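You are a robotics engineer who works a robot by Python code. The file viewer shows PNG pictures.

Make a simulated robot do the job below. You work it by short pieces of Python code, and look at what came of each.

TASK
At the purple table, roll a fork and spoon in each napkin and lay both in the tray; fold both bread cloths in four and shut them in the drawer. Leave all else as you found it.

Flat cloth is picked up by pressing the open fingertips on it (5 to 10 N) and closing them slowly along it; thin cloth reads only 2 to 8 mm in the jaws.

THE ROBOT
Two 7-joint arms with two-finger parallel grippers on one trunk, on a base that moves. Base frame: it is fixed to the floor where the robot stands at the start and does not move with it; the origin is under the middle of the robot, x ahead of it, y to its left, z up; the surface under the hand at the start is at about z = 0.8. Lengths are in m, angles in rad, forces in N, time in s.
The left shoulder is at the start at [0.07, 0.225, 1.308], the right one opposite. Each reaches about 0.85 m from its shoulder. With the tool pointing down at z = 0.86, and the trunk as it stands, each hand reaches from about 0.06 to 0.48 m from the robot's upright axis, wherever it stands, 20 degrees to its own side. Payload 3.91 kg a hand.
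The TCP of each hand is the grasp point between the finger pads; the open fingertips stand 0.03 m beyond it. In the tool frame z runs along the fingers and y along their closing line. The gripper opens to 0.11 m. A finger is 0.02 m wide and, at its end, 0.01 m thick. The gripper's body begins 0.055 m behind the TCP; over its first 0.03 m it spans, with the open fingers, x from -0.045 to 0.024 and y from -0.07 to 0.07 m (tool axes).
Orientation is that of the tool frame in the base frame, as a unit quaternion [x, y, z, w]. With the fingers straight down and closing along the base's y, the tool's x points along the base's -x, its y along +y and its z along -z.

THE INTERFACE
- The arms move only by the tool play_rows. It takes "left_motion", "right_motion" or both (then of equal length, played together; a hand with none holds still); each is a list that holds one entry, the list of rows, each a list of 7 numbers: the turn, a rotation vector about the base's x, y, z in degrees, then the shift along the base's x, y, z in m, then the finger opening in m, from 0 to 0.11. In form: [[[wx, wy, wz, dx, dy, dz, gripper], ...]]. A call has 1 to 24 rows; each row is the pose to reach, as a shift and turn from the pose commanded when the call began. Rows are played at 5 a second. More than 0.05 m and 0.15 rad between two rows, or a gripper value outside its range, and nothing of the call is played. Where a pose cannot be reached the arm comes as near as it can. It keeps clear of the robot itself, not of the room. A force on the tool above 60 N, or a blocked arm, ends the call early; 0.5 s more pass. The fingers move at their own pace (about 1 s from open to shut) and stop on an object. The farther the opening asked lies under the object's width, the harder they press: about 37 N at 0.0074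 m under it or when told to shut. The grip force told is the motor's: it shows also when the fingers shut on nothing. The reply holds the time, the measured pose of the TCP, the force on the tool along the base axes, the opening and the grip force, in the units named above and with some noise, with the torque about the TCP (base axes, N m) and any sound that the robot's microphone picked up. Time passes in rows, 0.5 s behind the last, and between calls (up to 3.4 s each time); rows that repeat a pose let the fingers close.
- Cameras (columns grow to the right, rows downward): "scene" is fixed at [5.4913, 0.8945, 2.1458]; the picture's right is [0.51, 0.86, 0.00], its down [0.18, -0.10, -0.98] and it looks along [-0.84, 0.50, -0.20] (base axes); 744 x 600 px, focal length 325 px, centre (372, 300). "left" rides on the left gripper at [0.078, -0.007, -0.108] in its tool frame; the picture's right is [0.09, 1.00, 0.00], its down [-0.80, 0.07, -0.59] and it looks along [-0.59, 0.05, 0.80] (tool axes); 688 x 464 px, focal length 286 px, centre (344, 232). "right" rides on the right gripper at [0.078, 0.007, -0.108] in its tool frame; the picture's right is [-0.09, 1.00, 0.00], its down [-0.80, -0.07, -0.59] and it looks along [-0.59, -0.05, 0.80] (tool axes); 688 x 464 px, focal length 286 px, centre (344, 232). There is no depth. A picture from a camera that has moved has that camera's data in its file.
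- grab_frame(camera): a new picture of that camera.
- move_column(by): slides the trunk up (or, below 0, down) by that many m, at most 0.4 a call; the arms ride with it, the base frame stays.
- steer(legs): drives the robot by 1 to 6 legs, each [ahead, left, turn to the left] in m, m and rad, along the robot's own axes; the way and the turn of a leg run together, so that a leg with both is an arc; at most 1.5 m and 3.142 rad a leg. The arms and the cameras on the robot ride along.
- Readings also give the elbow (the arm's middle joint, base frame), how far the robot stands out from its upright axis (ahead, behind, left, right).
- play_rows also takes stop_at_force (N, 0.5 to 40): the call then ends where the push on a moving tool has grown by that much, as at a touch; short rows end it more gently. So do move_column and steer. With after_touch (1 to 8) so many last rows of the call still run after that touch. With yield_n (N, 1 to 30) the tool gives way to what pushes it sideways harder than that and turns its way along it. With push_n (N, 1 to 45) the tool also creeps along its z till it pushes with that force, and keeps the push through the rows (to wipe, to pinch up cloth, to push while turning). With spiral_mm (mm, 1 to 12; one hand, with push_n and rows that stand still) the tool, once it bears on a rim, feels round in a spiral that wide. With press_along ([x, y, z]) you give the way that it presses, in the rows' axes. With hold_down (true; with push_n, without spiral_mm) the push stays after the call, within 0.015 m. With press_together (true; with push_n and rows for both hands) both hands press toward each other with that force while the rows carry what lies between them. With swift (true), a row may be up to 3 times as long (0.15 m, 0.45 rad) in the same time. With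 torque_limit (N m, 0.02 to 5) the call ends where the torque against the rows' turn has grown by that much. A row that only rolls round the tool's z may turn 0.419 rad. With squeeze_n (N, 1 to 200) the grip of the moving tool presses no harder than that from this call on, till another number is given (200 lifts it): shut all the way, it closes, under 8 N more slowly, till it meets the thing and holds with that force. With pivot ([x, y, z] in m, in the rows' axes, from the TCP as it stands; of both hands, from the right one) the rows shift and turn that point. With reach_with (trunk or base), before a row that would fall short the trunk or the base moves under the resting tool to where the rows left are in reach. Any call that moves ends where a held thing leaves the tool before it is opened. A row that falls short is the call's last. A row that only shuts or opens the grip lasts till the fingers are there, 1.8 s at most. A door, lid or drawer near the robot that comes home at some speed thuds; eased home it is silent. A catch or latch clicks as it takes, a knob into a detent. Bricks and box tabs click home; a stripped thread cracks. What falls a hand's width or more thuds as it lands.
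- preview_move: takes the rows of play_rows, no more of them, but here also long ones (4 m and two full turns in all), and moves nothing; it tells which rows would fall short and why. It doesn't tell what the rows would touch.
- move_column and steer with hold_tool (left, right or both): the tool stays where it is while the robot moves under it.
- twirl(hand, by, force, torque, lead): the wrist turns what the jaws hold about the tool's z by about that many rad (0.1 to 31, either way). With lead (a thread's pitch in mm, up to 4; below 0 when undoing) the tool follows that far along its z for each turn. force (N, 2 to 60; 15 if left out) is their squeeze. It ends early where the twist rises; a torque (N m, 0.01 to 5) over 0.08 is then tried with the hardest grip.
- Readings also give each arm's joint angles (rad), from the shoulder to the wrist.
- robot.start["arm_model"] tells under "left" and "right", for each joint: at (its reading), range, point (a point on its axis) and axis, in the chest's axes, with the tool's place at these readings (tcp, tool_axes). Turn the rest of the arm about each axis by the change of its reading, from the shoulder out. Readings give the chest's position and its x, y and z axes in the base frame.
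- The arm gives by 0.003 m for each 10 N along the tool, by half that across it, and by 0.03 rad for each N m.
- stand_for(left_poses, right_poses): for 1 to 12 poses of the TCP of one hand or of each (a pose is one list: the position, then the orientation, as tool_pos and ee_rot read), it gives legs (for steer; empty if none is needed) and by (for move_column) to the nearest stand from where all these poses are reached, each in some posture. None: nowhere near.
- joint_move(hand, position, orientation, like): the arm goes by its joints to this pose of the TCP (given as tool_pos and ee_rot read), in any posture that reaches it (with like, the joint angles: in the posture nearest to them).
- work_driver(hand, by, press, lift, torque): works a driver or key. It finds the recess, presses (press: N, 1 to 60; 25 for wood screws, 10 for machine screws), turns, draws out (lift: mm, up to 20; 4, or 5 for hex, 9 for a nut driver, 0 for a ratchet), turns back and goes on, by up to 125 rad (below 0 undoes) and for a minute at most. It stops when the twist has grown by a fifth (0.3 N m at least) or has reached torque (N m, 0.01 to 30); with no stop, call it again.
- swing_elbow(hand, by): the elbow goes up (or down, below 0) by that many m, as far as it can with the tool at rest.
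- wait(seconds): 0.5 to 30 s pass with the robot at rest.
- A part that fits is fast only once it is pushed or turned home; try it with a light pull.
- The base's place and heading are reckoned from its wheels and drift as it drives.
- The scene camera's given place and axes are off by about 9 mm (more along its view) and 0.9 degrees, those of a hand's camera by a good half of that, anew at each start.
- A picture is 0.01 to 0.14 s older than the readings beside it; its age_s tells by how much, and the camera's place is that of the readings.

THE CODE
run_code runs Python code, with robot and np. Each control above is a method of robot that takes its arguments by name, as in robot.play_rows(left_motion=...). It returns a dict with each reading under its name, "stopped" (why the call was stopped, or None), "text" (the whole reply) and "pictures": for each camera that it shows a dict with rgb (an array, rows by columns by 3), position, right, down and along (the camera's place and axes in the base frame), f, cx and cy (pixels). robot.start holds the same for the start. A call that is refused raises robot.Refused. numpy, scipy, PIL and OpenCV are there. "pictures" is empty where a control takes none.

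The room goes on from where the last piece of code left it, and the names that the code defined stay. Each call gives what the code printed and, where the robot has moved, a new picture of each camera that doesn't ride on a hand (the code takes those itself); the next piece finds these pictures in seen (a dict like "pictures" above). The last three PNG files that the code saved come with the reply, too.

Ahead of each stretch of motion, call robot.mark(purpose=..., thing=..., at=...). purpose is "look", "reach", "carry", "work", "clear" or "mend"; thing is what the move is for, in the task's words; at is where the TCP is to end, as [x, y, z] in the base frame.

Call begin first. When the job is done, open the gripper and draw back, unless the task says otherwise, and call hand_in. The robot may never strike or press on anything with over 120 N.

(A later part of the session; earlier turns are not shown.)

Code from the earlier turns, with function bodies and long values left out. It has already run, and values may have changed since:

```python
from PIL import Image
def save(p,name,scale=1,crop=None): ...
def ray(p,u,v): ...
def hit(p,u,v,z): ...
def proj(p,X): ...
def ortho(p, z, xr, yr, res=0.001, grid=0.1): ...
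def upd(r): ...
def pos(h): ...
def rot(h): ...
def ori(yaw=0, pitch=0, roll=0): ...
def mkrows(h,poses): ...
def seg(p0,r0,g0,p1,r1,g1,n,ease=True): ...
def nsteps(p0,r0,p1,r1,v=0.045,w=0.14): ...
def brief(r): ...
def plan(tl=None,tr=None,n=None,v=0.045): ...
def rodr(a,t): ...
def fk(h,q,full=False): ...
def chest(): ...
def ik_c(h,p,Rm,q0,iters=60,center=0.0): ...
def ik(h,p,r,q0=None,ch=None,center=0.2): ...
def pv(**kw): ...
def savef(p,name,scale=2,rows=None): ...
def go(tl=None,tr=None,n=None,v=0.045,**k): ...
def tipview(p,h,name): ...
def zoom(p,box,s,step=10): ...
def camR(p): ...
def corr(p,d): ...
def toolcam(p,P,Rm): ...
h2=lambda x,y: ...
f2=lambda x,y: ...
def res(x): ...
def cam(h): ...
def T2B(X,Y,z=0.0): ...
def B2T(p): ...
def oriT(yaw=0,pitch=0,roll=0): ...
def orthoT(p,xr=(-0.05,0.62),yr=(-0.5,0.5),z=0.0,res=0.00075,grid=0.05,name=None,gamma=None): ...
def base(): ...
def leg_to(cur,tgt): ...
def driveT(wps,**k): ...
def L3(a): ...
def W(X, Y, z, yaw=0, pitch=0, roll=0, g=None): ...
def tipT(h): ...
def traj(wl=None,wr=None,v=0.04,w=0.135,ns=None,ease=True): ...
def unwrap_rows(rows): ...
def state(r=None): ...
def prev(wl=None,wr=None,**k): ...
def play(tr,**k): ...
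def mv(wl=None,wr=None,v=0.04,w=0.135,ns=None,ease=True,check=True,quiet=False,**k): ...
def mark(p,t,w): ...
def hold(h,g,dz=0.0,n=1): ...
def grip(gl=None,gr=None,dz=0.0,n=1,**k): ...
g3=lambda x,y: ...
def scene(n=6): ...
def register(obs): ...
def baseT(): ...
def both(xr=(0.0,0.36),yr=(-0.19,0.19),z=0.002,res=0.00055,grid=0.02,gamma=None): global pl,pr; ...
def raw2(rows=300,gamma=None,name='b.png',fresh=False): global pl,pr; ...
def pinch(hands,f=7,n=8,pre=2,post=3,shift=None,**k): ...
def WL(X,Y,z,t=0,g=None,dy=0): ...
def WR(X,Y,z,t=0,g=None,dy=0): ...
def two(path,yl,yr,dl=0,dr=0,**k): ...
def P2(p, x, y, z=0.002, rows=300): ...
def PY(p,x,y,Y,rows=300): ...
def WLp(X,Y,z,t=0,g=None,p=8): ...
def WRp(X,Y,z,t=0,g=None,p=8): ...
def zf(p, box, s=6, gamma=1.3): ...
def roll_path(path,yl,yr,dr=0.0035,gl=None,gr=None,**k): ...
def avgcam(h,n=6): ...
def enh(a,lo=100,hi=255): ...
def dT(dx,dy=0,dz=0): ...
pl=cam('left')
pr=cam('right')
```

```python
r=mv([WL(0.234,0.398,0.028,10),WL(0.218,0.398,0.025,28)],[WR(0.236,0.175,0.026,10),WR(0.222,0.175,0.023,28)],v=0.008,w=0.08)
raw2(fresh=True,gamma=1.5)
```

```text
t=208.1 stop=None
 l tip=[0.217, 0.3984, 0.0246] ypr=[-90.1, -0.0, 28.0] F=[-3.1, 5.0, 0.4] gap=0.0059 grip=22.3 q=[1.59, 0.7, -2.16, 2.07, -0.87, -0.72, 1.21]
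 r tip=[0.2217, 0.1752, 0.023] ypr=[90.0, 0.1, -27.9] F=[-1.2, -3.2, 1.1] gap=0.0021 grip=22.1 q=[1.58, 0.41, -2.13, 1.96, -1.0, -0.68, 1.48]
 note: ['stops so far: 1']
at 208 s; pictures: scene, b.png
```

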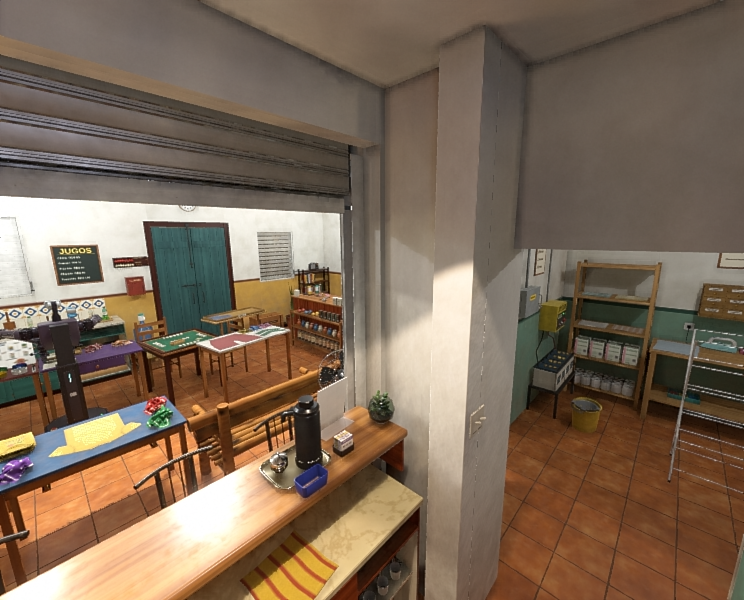

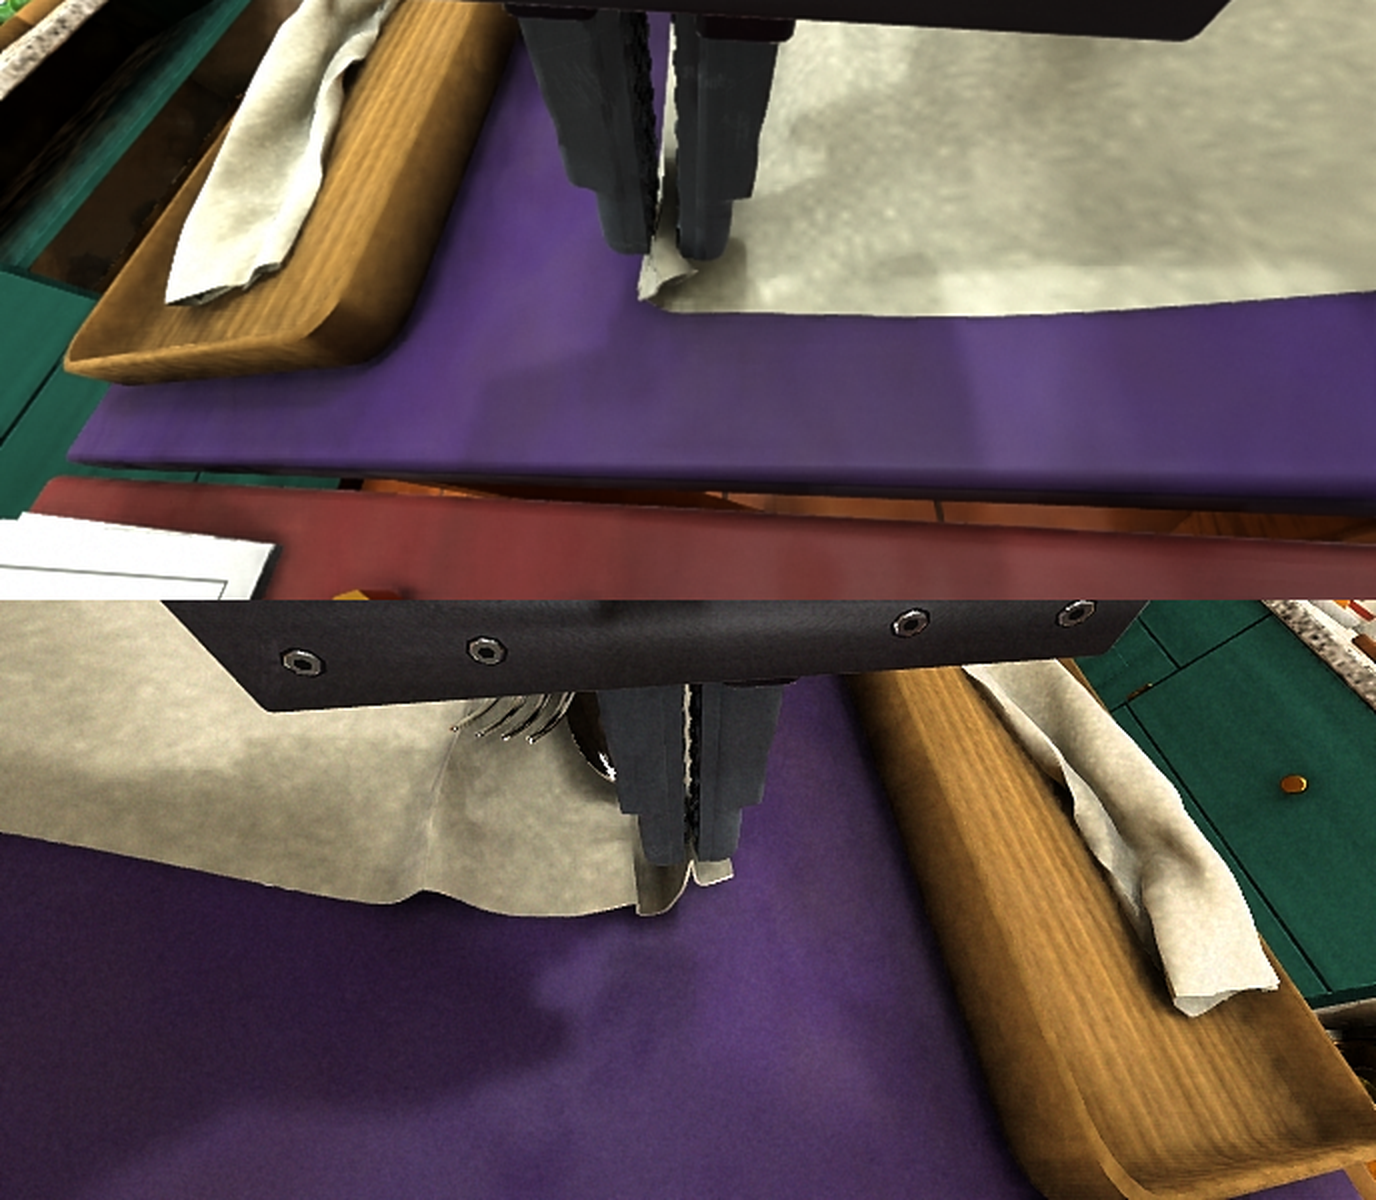

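```python
print('tines',P2(pr,455,730,0.018),P2(pr,531,740,0.018),'bowl tip',P2(pr,610,775,0.012))
r=mv([WL(0.216,0.397,0.042,28),WL(0.205,0.396,0.052,28)],[WR(0.216,0.176,0.042,28),WR(0.20,0.177,0.056,28)],v=0.008,w=0.08)
raw2(fresh=True,gamma=1.5)
```

```text
tines [0.1579 0.1952 0.018 ] [0.1775 0.1971 0.018 ] bowl tip [0.2029 0.195  0.012 ]
t=209.8 stop=None
 l tip=[0.2059, 0.3971, 0.0517] ypr=[-90.0, -0.3, 28.0] F=[-2.2, 3.5, 0.1] gap=0.0059 grip=22.4 q=[1.65, 0.71, -2.13, 2.15, -0.98, -0.7, 1.31]
 r tip=[0.2008, 0.176, 0.0558] ypr=[89.9, 0.0, -28.0] F=[-1.8, -2.4, -2.0] gap=0.0021 grip=22.5 q=[1.65, 0.41, -2.08, 2.07, -1.13, -0.66, 1.62]
 note: ['stops so far: 1']
at 210 s; pictures: scene, b.png
```

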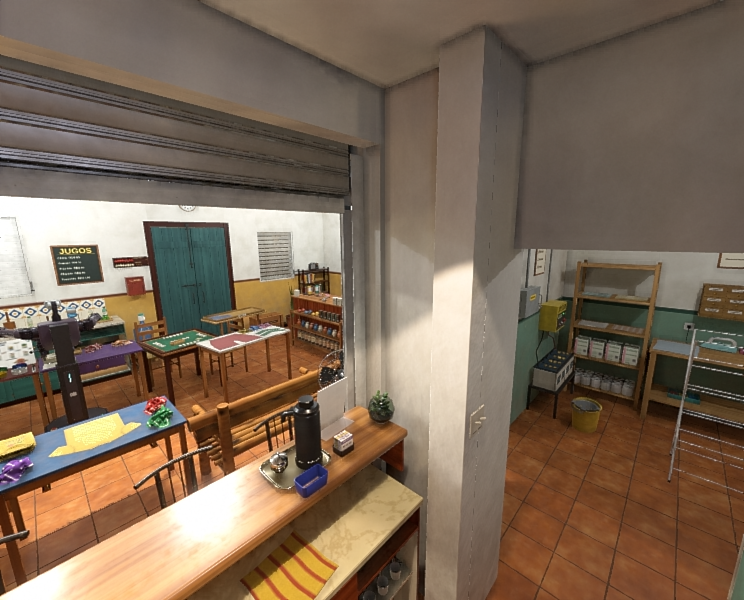

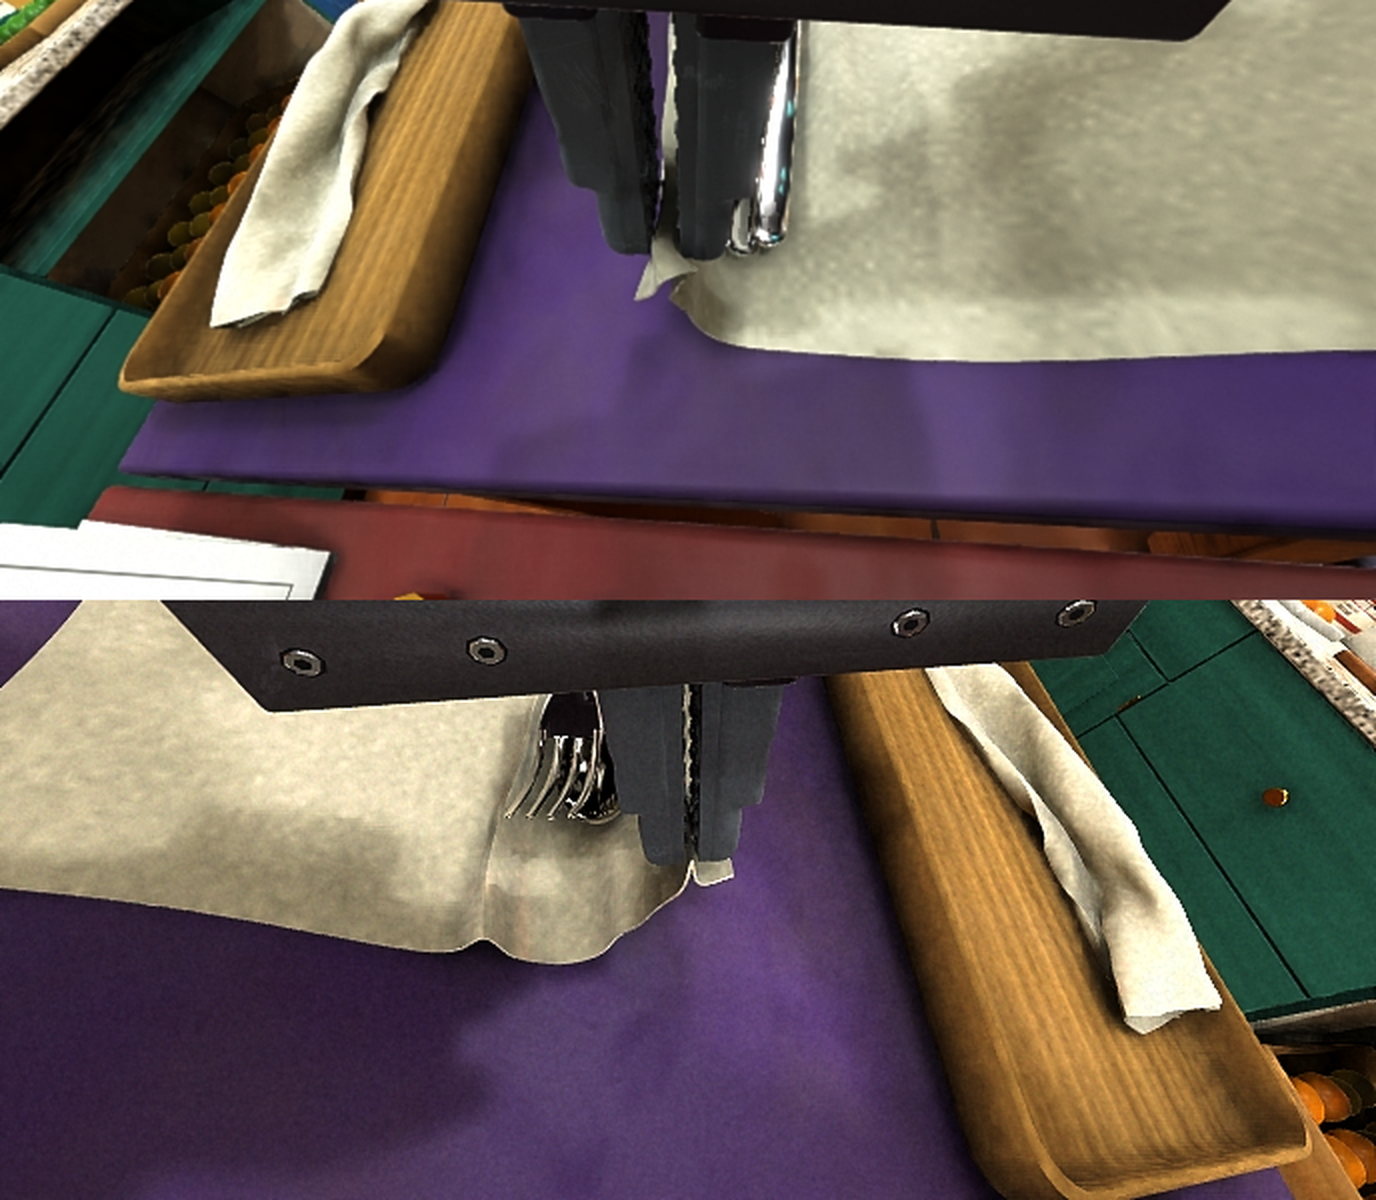

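```python
print('tines',P2(pr,507,817,0.02),P2(pr,572,816,0.02),'fork base',P2(pr,543,735,0.012),P2(pr,603,735,0.012),'bowl tip',P2(pr,597,822,0.012),'bump',P2(pr,485,940,0.008),'lift-off',P2(pr,580,962))
print('handles',P2(pl,741,250,0.005),P2(pl,770,246,0.005),'lift-off',P2(pl,735,346))
Image.fromarray(np.hstack([zf(pl,(620,0,860,380),5),zf(pr,(440,60,760,440),5)])).save('a.png')
```

```text
tines [0.1584 0.1904 0.02  ] [0.1788 0.1944 0.02  ] fork base [0.1694 0.2303 0.012 ] [0.1925 0.2365 0.012 ] bowl tip [0.1903 0.1982 0.012 ] bump [0.1584 0.1571 0.008 ] lift-off [0.1888 0.1541 0.002 ]
handles [0.2085 0.3832 0.005 ] [0.1987 0.3833 0.005 ] lift-off [0.2108 0.412  0.002 ]
at 210 s; pictures: a.png
```

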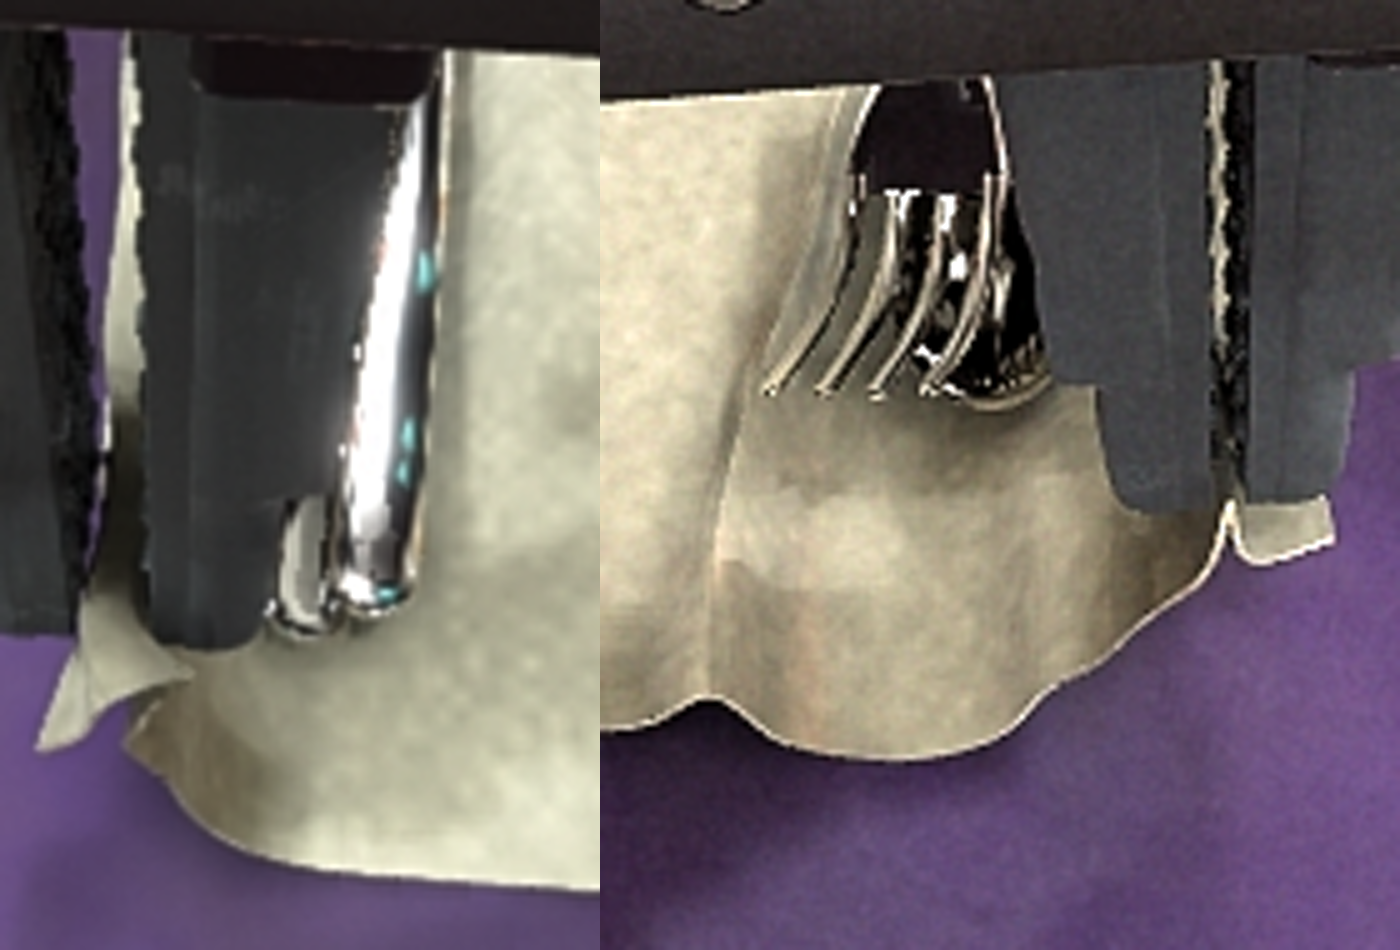

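```python
r=mv([WL(0.196,0.396,0.04,34),WL(0.19,0.396,0.02,38)],[WR(0.183,0.177,0.045,34),WR(0.173,0.176,0.026,38)],v=0.008,w=0.08,quiet=True)
r=mv([WL(0.188,0.396,0.025,38,0.026)],[WR(0.171,0.176,0.031,38,0.026)],ns=[4],ease=False,quiet=True)
wl=[WL(0.18,0.397,0.042,27),WL(0.15,0.40,0.065,0,0.026),WL(0.10,0.395,0.10,0)]; wr=[WR(0.163,0.175,0.048,27),WR(0.135,0.17,0.068,0,0.026),WR(0.09,0.175,0.10,0)]
mark('reach','second napkin',WL(0.05,0.395,0.003))
r=mv(wl,wr)
both((-0.02,0.28),(0.12,0.45),res=0.00048,gamma=1.5); raw2(gamma=1.5)
```

```text
t=214.9 stop=None
 l tip=[0.1006, 0.3952, 0.0996] ypr=[-89.9, -0.1, -0.1] F=[-0.3, 2.5, 0.3] gap=0.0256 grip=0.0 q=[1.78, 0.73, -1.99, 2.27, -1.26, -0.05, 1.49]
 r tip=[0.0904, 0.1746, 0.1002] ypr=[89.7, -0.3, -0.6] F=[-1.8, -1.5, 0.3] gap=0.0255 grip=0.0 q=[1.77, 0.48, -1.94, 2.22, -1.25, -0.04, 1.72]
 note: ['stops so far: 1']
at 215 s; pictures: scene, a.png, b.png
```

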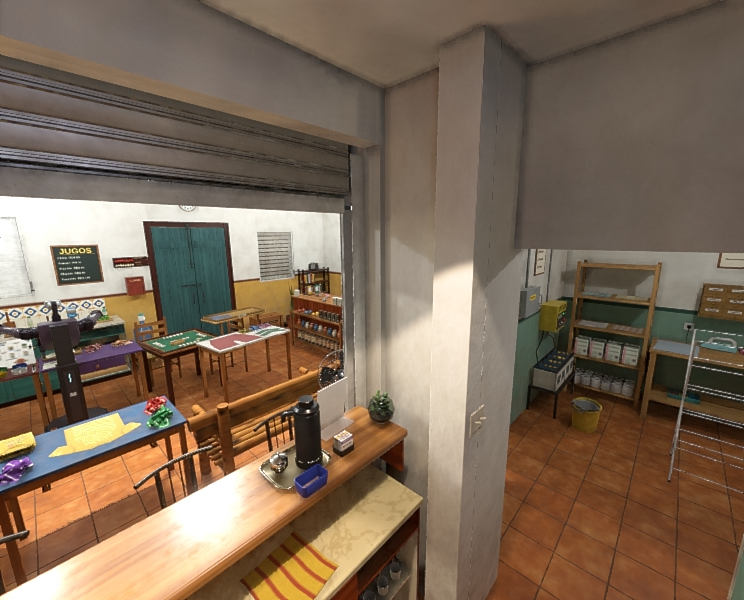

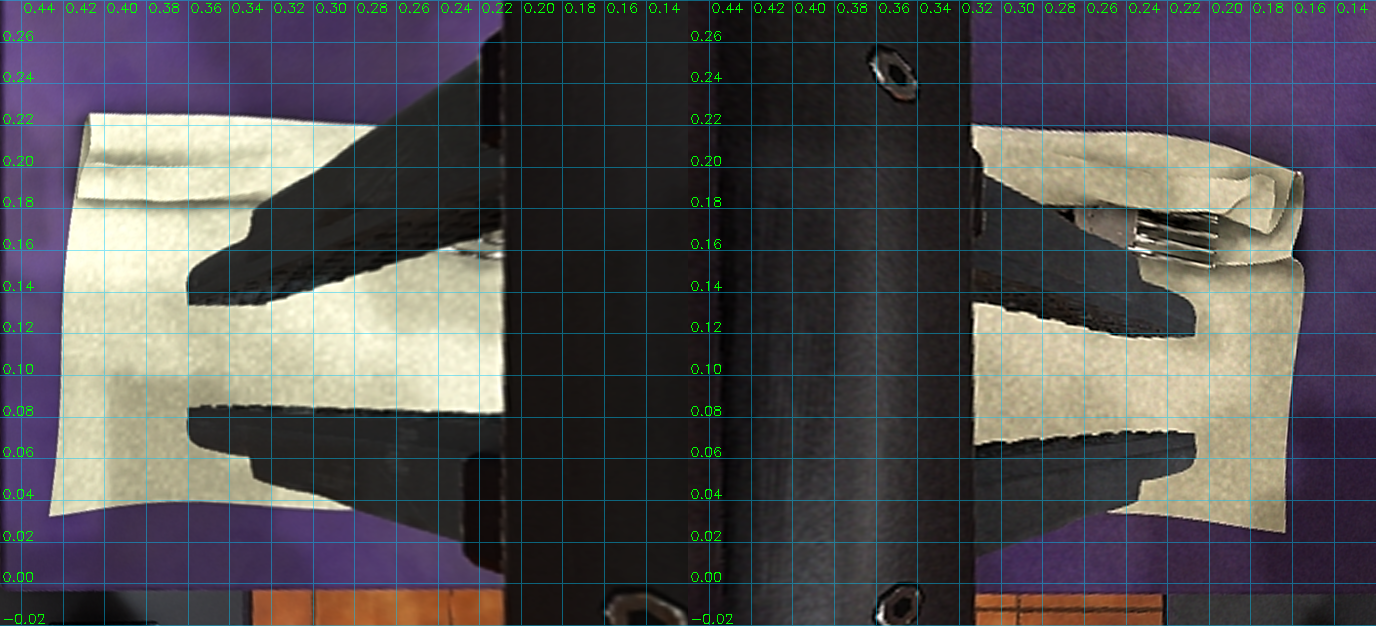

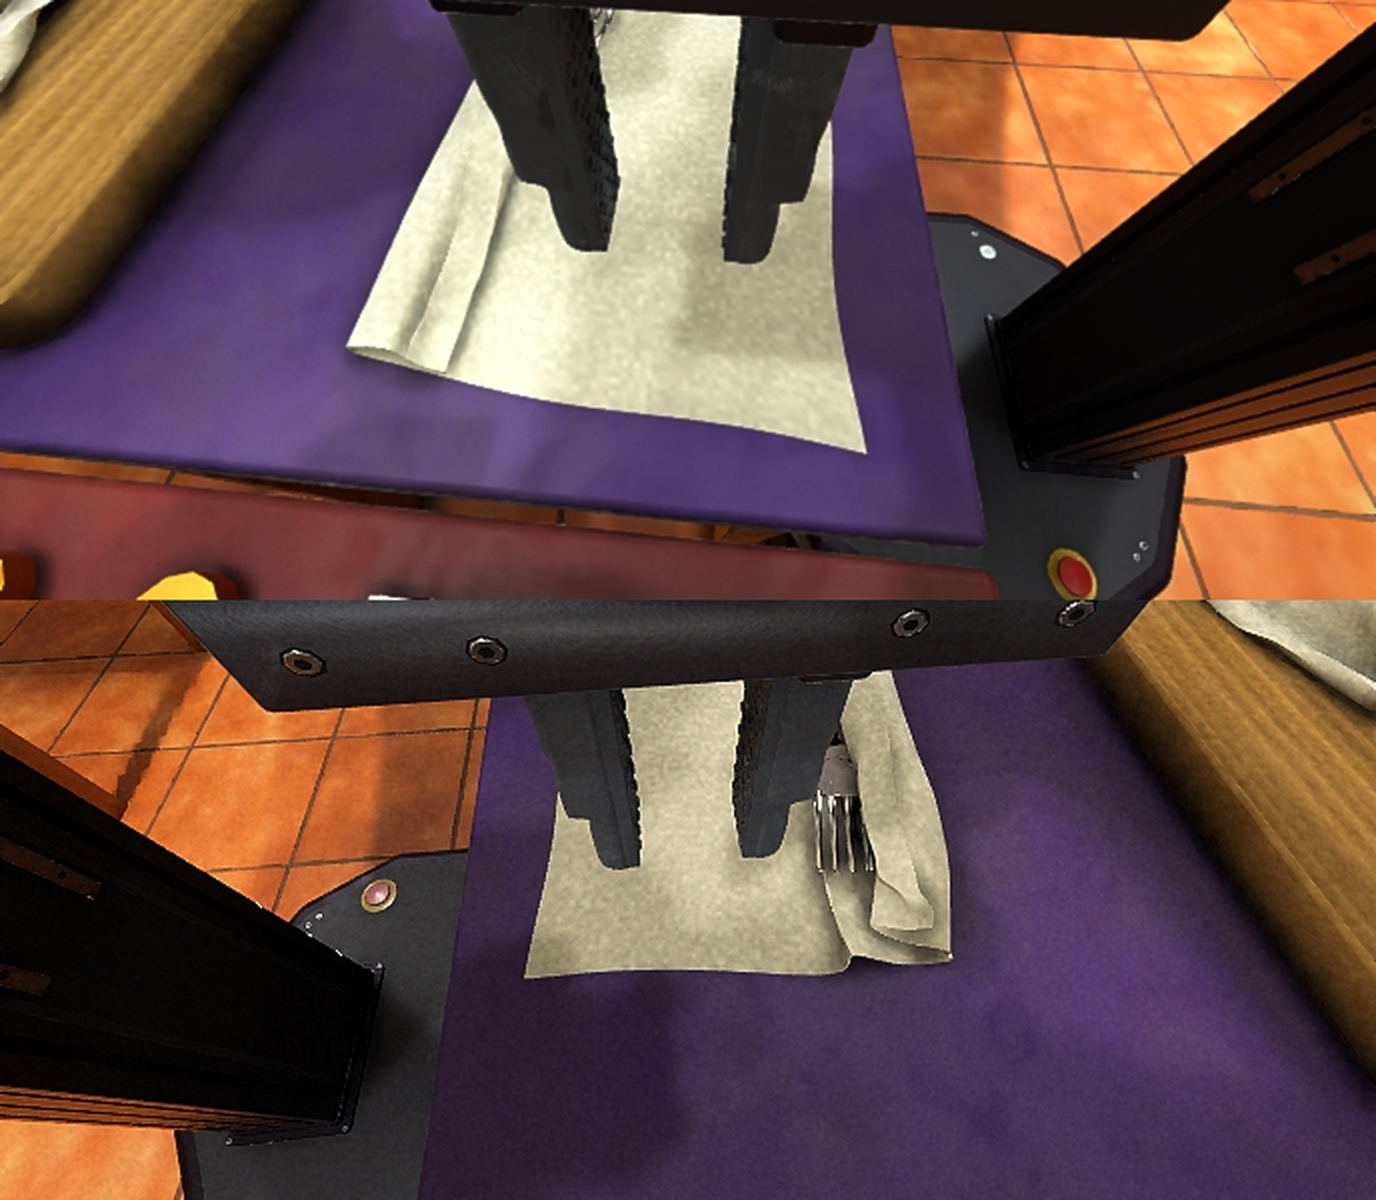

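```python
r=mv([WL(0.052,0.397,0.015,0,0.025),WL(0.052,0.397,0.003)],[WR(0.0435,0.188,0.015,0,0.025),WR(0.0435,0.188,0.003)],ns=[3,2],quiet=True)
r=pinch(['left','right'],n=6)
if min(r['left_finger_gap'],r['right_finger_gap'])>0.0008:
    mark('work','second napkin',WL(0.28,0.395,0.012))
    r=mv([WL(0.07,0.396,0.04,-5),WL(0.12,0.395,0.092,-12),WL(0.185,0.393,0.115,-18)],[WR(0.06,0.187,0.04,-5),WR(0.105,0.185,0.088,-12),WR(0.165,0.184,0.112,-18)],v=0.02,w=0.08)
raw2(fresh=True,gamma=1.5)
```

```text
t=220.3 stop=None
 l tip=[0.0512, 0.3963, 0.0015] ypr=[-90.3, 0.2, 0.1] F=[-0.7, 1.1, 6.9] gap=0.0017 grip=22.7 q=[1.54, 0.69, -2.15, 2.22, -1.09, -0.38, 1.44]
 r tip=[0.0428, 0.1884, 0.0015] ypr=[90.0, 0.1, 0.2] F=[0.0, 0.0, 7.1] gap=0.0017 grip=22.5 q=[1.52, 0.35, -2.1, 2.13, -1.11, -0.32, 1.72]
 note: ['stops so far: 1']
t=223.6 stop=None
 l tip=[0.1854, 0.393, 0.113] ypr=[-89.8, -0.2, -18.1] F=[-2.0, 2.0, 0.3] gap=0.0017 grip=23.1 q=[1.86, 0.47, -2.11, 1.68, -1.28, 0.49, 1.13]
 r tip=[0.1652, 0.1835, 0.1091] ypr=[89.8, -0.1, 17.9] F=[0.7, -3.2, -0.4] gap=0.0017 grip=22.9 q=[1.79, 0.34, -2.01, 1.68, -1.26, 0.46, 1.31]
 note: ['stops so far: 1']
at 224 s; pictures: scene, b.png
```

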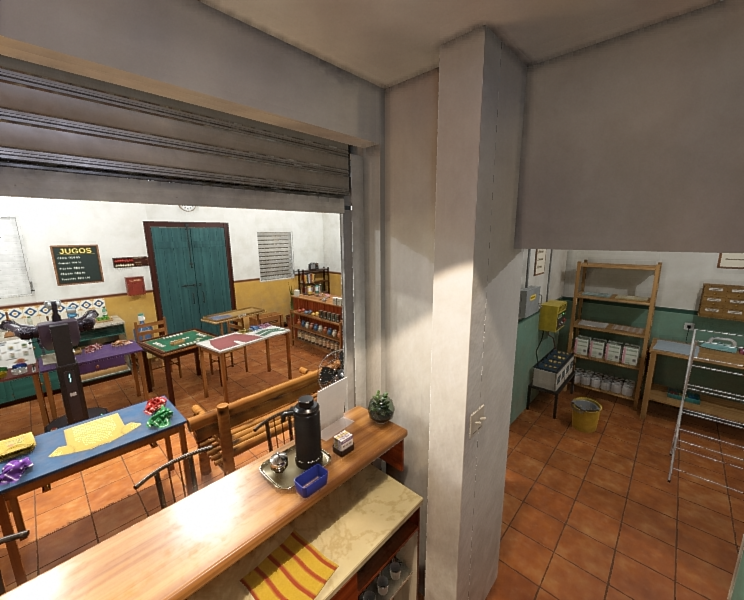

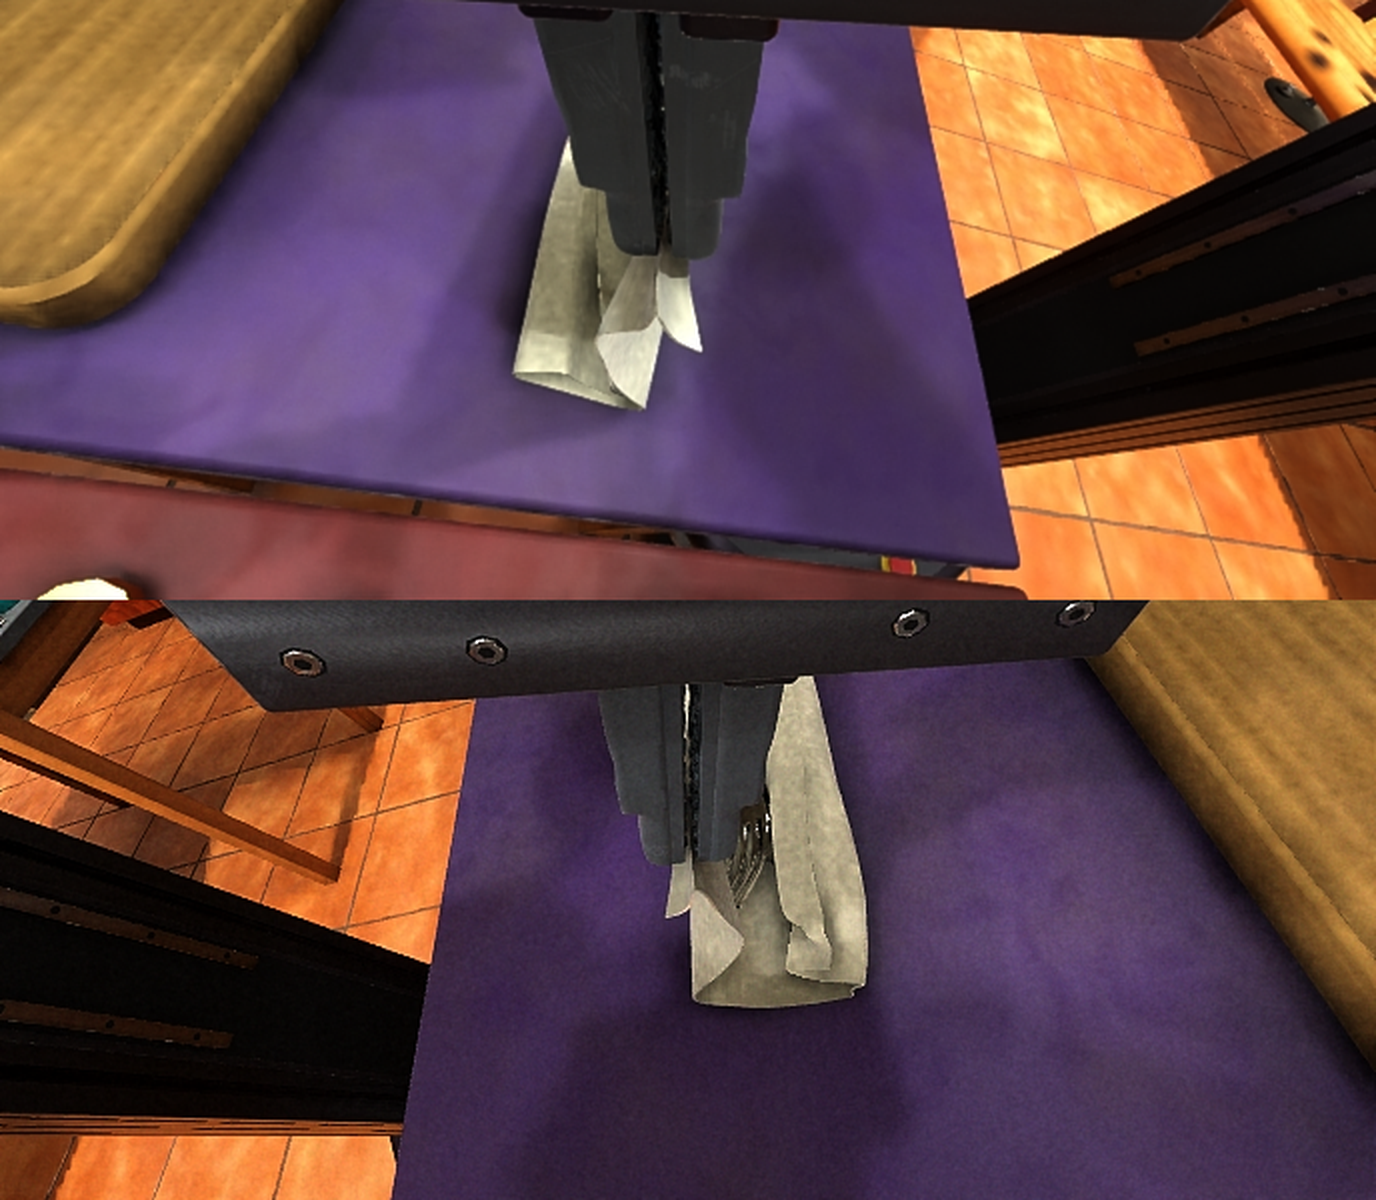

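```python
print('L far',P2(pl,515,375,0.004),'L near',P2(pl,642,408,0.004))
print('R far',P2(pr,862,988,0.004),P2(pr,866,900,0.01),P2(pr,833,770,0.01),'R near',P2(pr,695,1001,0.004),'flap',P2(pr,775,870,0.015),'tine',P2(pr,737,905,0.02))
Image.fromarray(np.hstack([zf(pl,(480,120,740,440),5),zf(pr,(640,120,900,440),5)])).save('a.png')
```

```text
L far [0.211 0.41  0.004] L near [0.1621 0.4139 0.004 ]
R far [0.1979 0.1557 0.004 ] [0.2081 0.1862 0.01  ] [0.2098 0.248  0.01  ] R near [0.1316 0.1612 0.004 ] flap [0.1752 0.2043 0.015 ] tine [0.1578 0.191  0.02  ]
at 224 s; pictures: a.png
```

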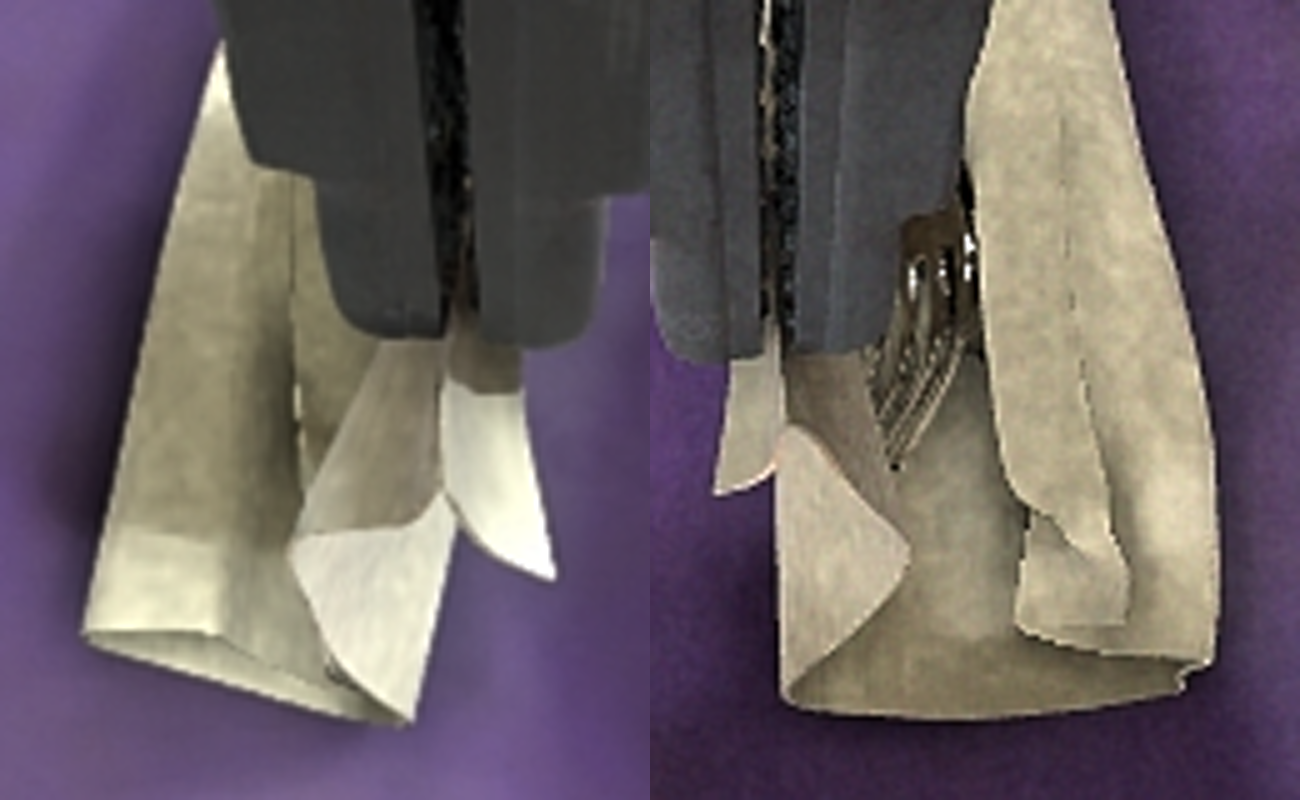

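```python
r=mv([WL(0.205,0.393,0.122,-20)],[WR(0.19,0.184,0.131,-20)],v=0.007,w=0.08)
raw2(fresh=True,gamma=1.5)
```

```text
t=225.3 stop=None
 l tip=[0.2053, 0.3933, 0.1218] ypr=[-90.0, -0.2, -20.0] F=[-0.1, 1.2, 0.4] gap=0.0017 grip=22.5 q=[1.9, 0.39, -2.19, 1.57, -1.26, 0.62, 1.07]
 r tip=[0.1901, 0.1839, 0.1309] ypr=[90.1, 0.3, 20.2] F=[0.7, -2.4, -1.4] gap=0.0017 grip=22.8 q=[1.87, 0.28, -2.08, 1.56, -1.26, 0.62, 1.23]
 note: ['stops so far: 1']
at 226 s; pictures: scene, b.png
```

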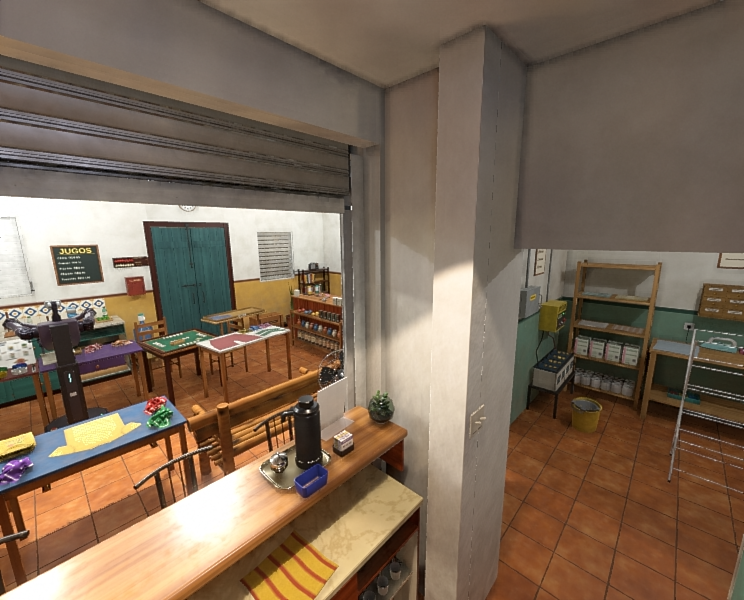

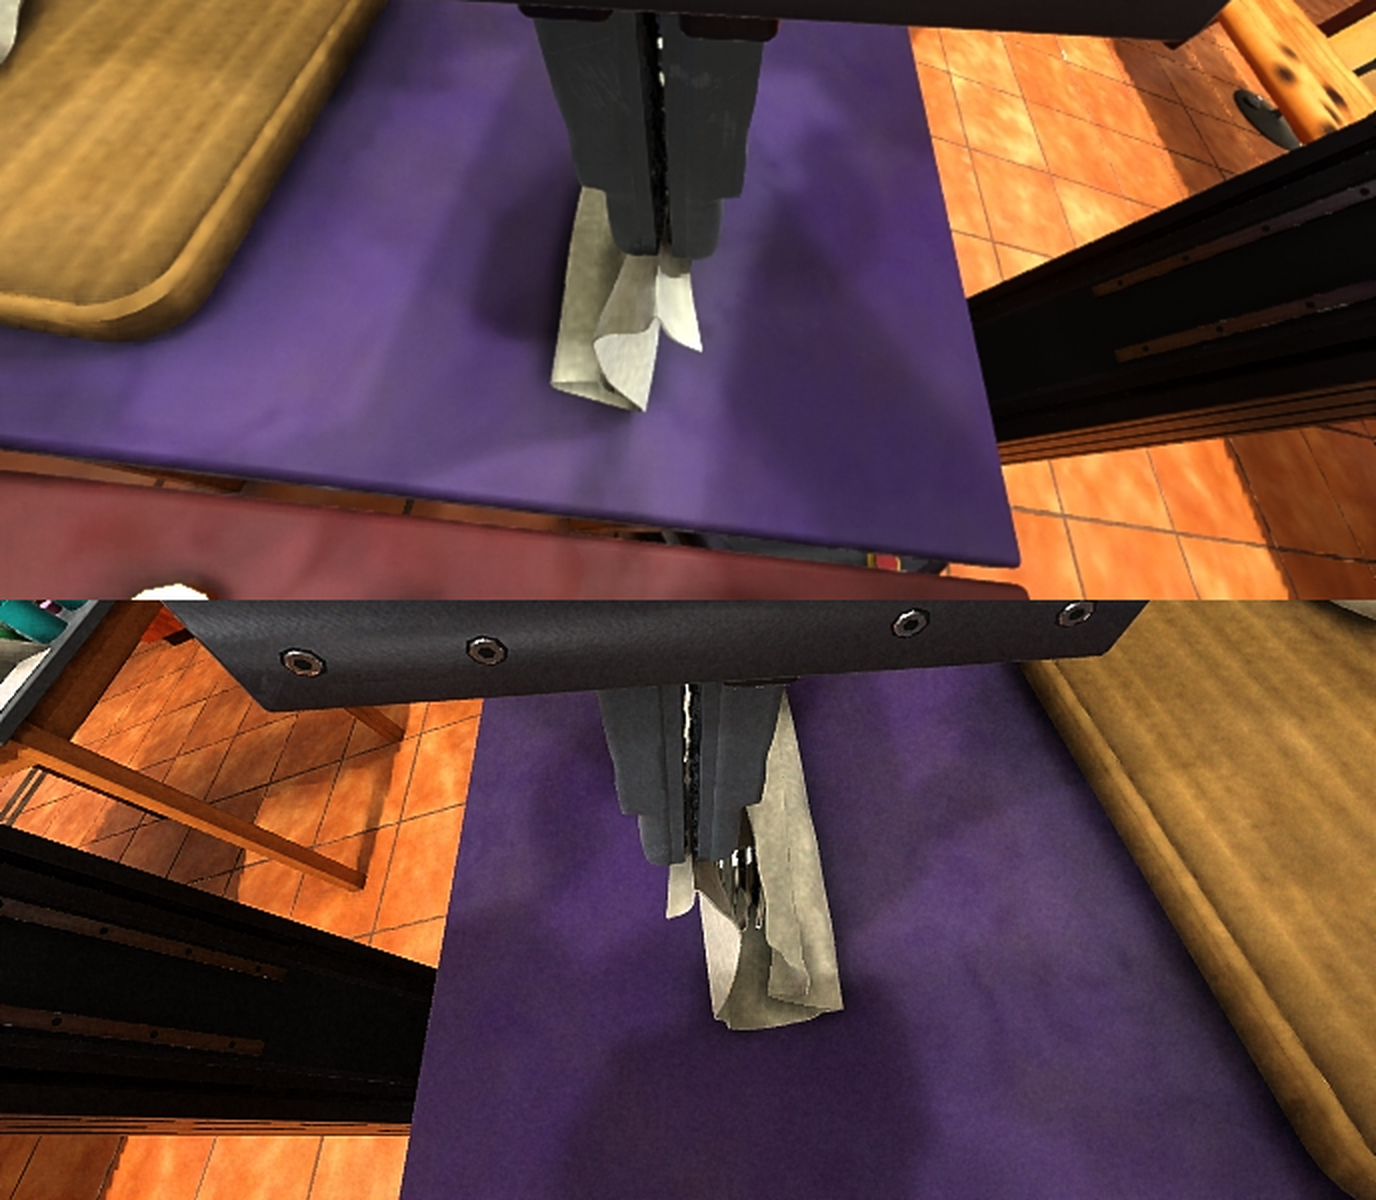

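```python
print('L far',P2(pl,552,385,0.004),'L near',P2(pl,645,410,0.004))
print('R far',P2(pr,843,1008,0.004),P2(pr,826,880,0.01),'R near',P2(pr,718,1020,0.004))
r=mv([WL(0.245,0.393,0.10,-22),WL(0.275,0.393,0.06,-22),WL(0.287,0.393,0.03,-20)],[WR(0.23,0.184,0.108,-22),WR(0.262,0.184,0.068,-22),WR(0.272,0.184,0.034,-20)],v=0.014,w=0.08)
raw2(fresh=True,gamma=1.5)
```

```text
L far [0.2121 0.41   0.004 ] L near [0.1742 0.4132 0.004 ]
R far [0.2081 0.1546 0.004 ] [0.2139 0.2063 0.01  ] R near [0.1544 0.1578 0.004 ]
t=228.7 stop=None
 l tip=[0.2874, 0.3927, 0.0303] ypr=[-89.9, 0.4, -20.2] F=[-1.0, 1.7, -1.0] gap=0.0017 grip=22.3 q=[1.64, 0.1, -2.37, 0.94, -1.18, 0.77, 0.82]
 r tip=[0.2718, 0.1839, 0.0346] ypr=[90.2, -0.1, 19.8] F=[-0.2, -2.7, -1.2] gap=0.0017 grip=23.2 q=[1.64, -0.0, -2.29, 0.97, -1.19, 0.73, 0.97]
 note: ['stops so far: 1']
at 229 s; pictures: scene, b.png
```

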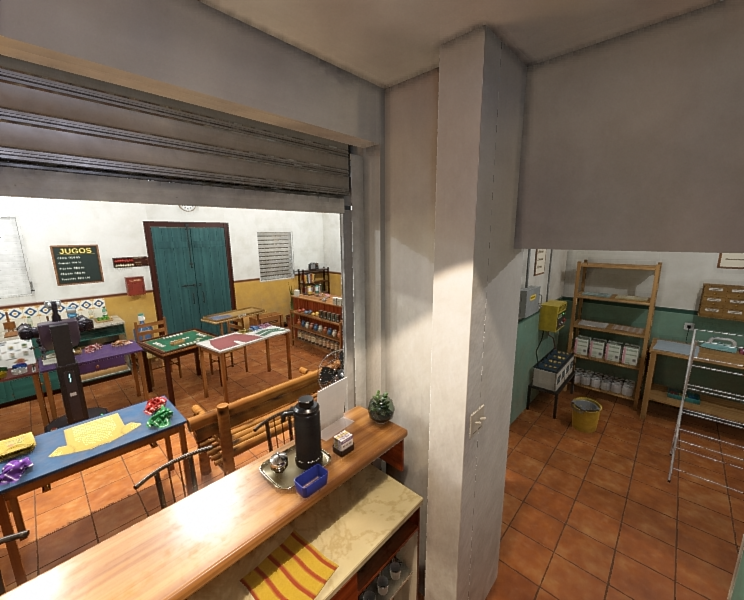

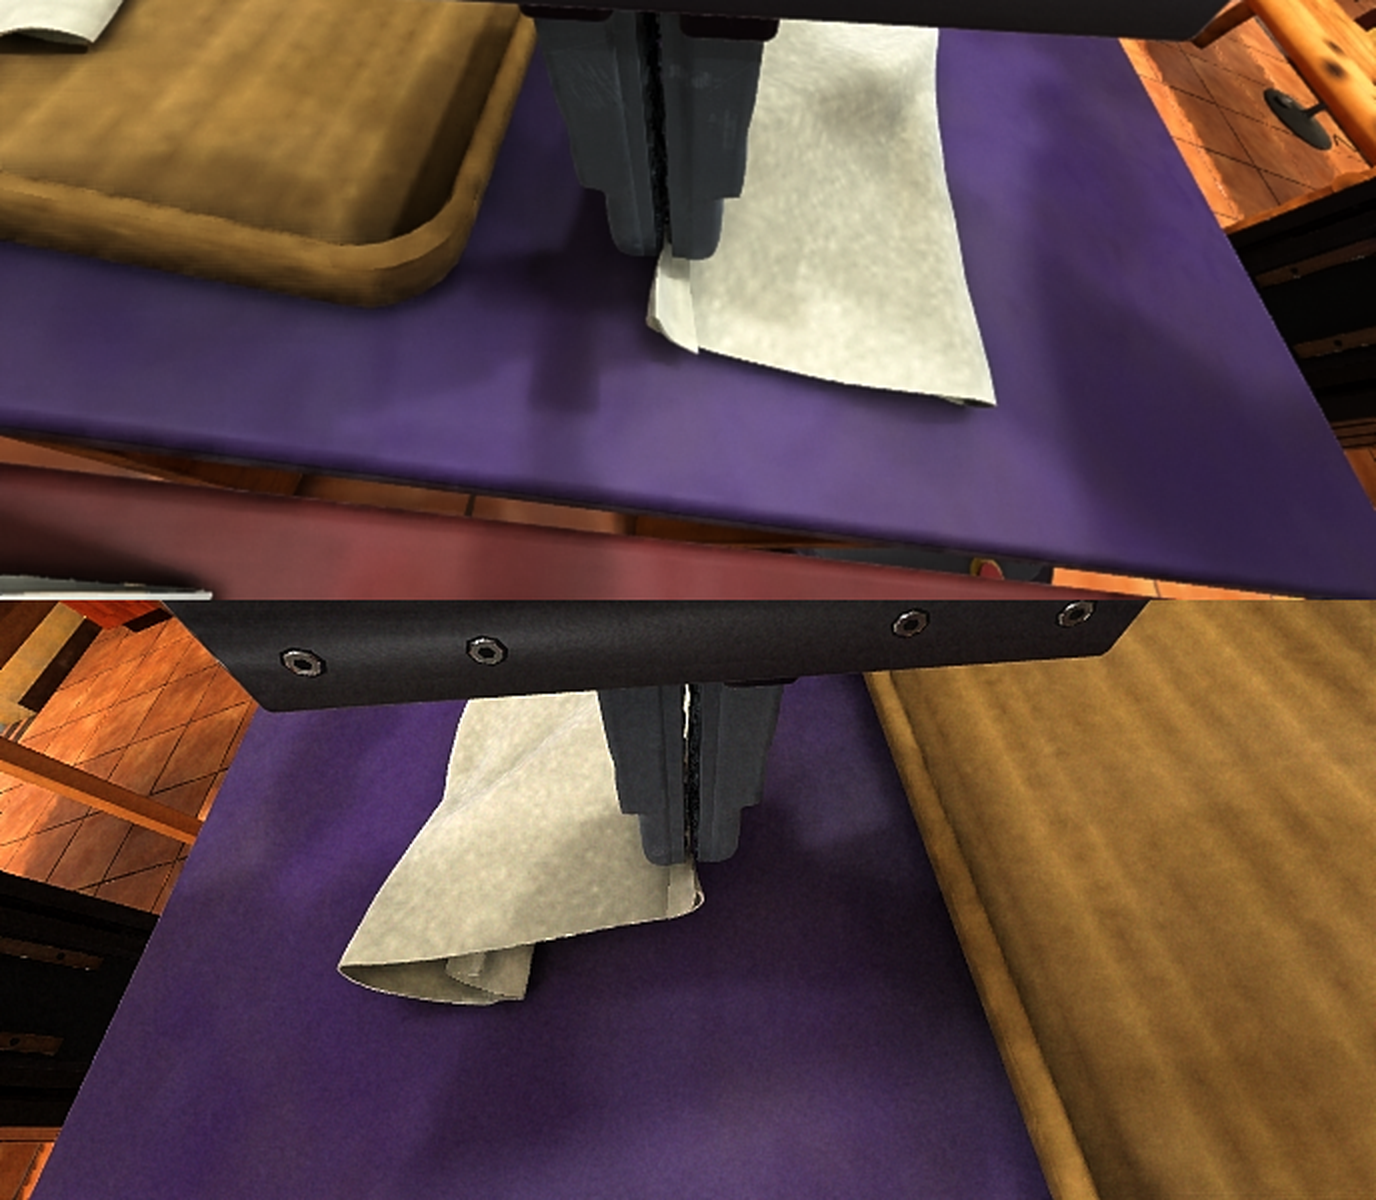

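```python
print('L near',P2(pl,996,403,0.005),P2(pl,950,220,0.008),P2(pl,937,60,0.008))
print('R near',P2(pr,340,968,0.01),P2(pr,400,860,0.014),P2(pr,445,800,0.01),P2(pr,466,705,0.008),'R far',P2(pr,523,997,0.004))
```

```text
L near [0.1716 0.4117 0.005 ] [0.177  0.3515 0.008 ] [0.1641 0.2647 0.008 ]
R near [0.1284 0.175  0.01  ] [0.1491 0.2101 0.014 ] [0.1614 0.2351 0.01  ] [0.1612 0.2868 0.008 ] R far [0.2018 0.1551 0.004 ]
at 229 s; pictures: none, as the robot has not moved
```

```python
r=mv([WL(0.291,0.393,0.013,-18)],[WR(0.277,0.184,0.014,-18)],v=0.008,quiet=True)
r=mv([WL(0.293,0.393,0.016,-18,0.022)],[WR(0.279,0.184,0.017,-18,0.022)],ns=[3],ease=False,quiet=True)
mark('reach','second napkin roll',WL(0.19,0.33,0.005))
r=mv([WL(0.295,0.393,0.05,-12),WL(0.21,0.385,0.10,0,0.08)],[WR(0.283,0.184,0.05,-12),WR(0.2,0.195,0.10,0,0.08)])
both((0.1,0.36),(0.12,0.45),z=0.006,res=0.00048,gamma=1.5); raw2(gamma=1.5)
```

```text
t=232.8 stop=None
 l tip=[0.2104, 0.386, 0.0998] ypr=[-89.5, 0.2, -0.0] F=[-2.4, 0.2, -0.2] gap=0.0800 grip=0.1 q=[1.85, 0.57, -2.07, 1.88, -1.16, 0.12, 1.27]
 r tip=[0.2002, 0.1948, 0.1001] ypr=[90.2, -0.1, -0.1] F=[-0.1, -0.8, -0.3] gap=0.0804 grip=0.1 q=[1.82, 0.35, -2.02, 1.82, -1.16, 0.14, 1.44]
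 note: ['stops so far: 1']
at 233 s; pictures: scene, a.png, b.png
```

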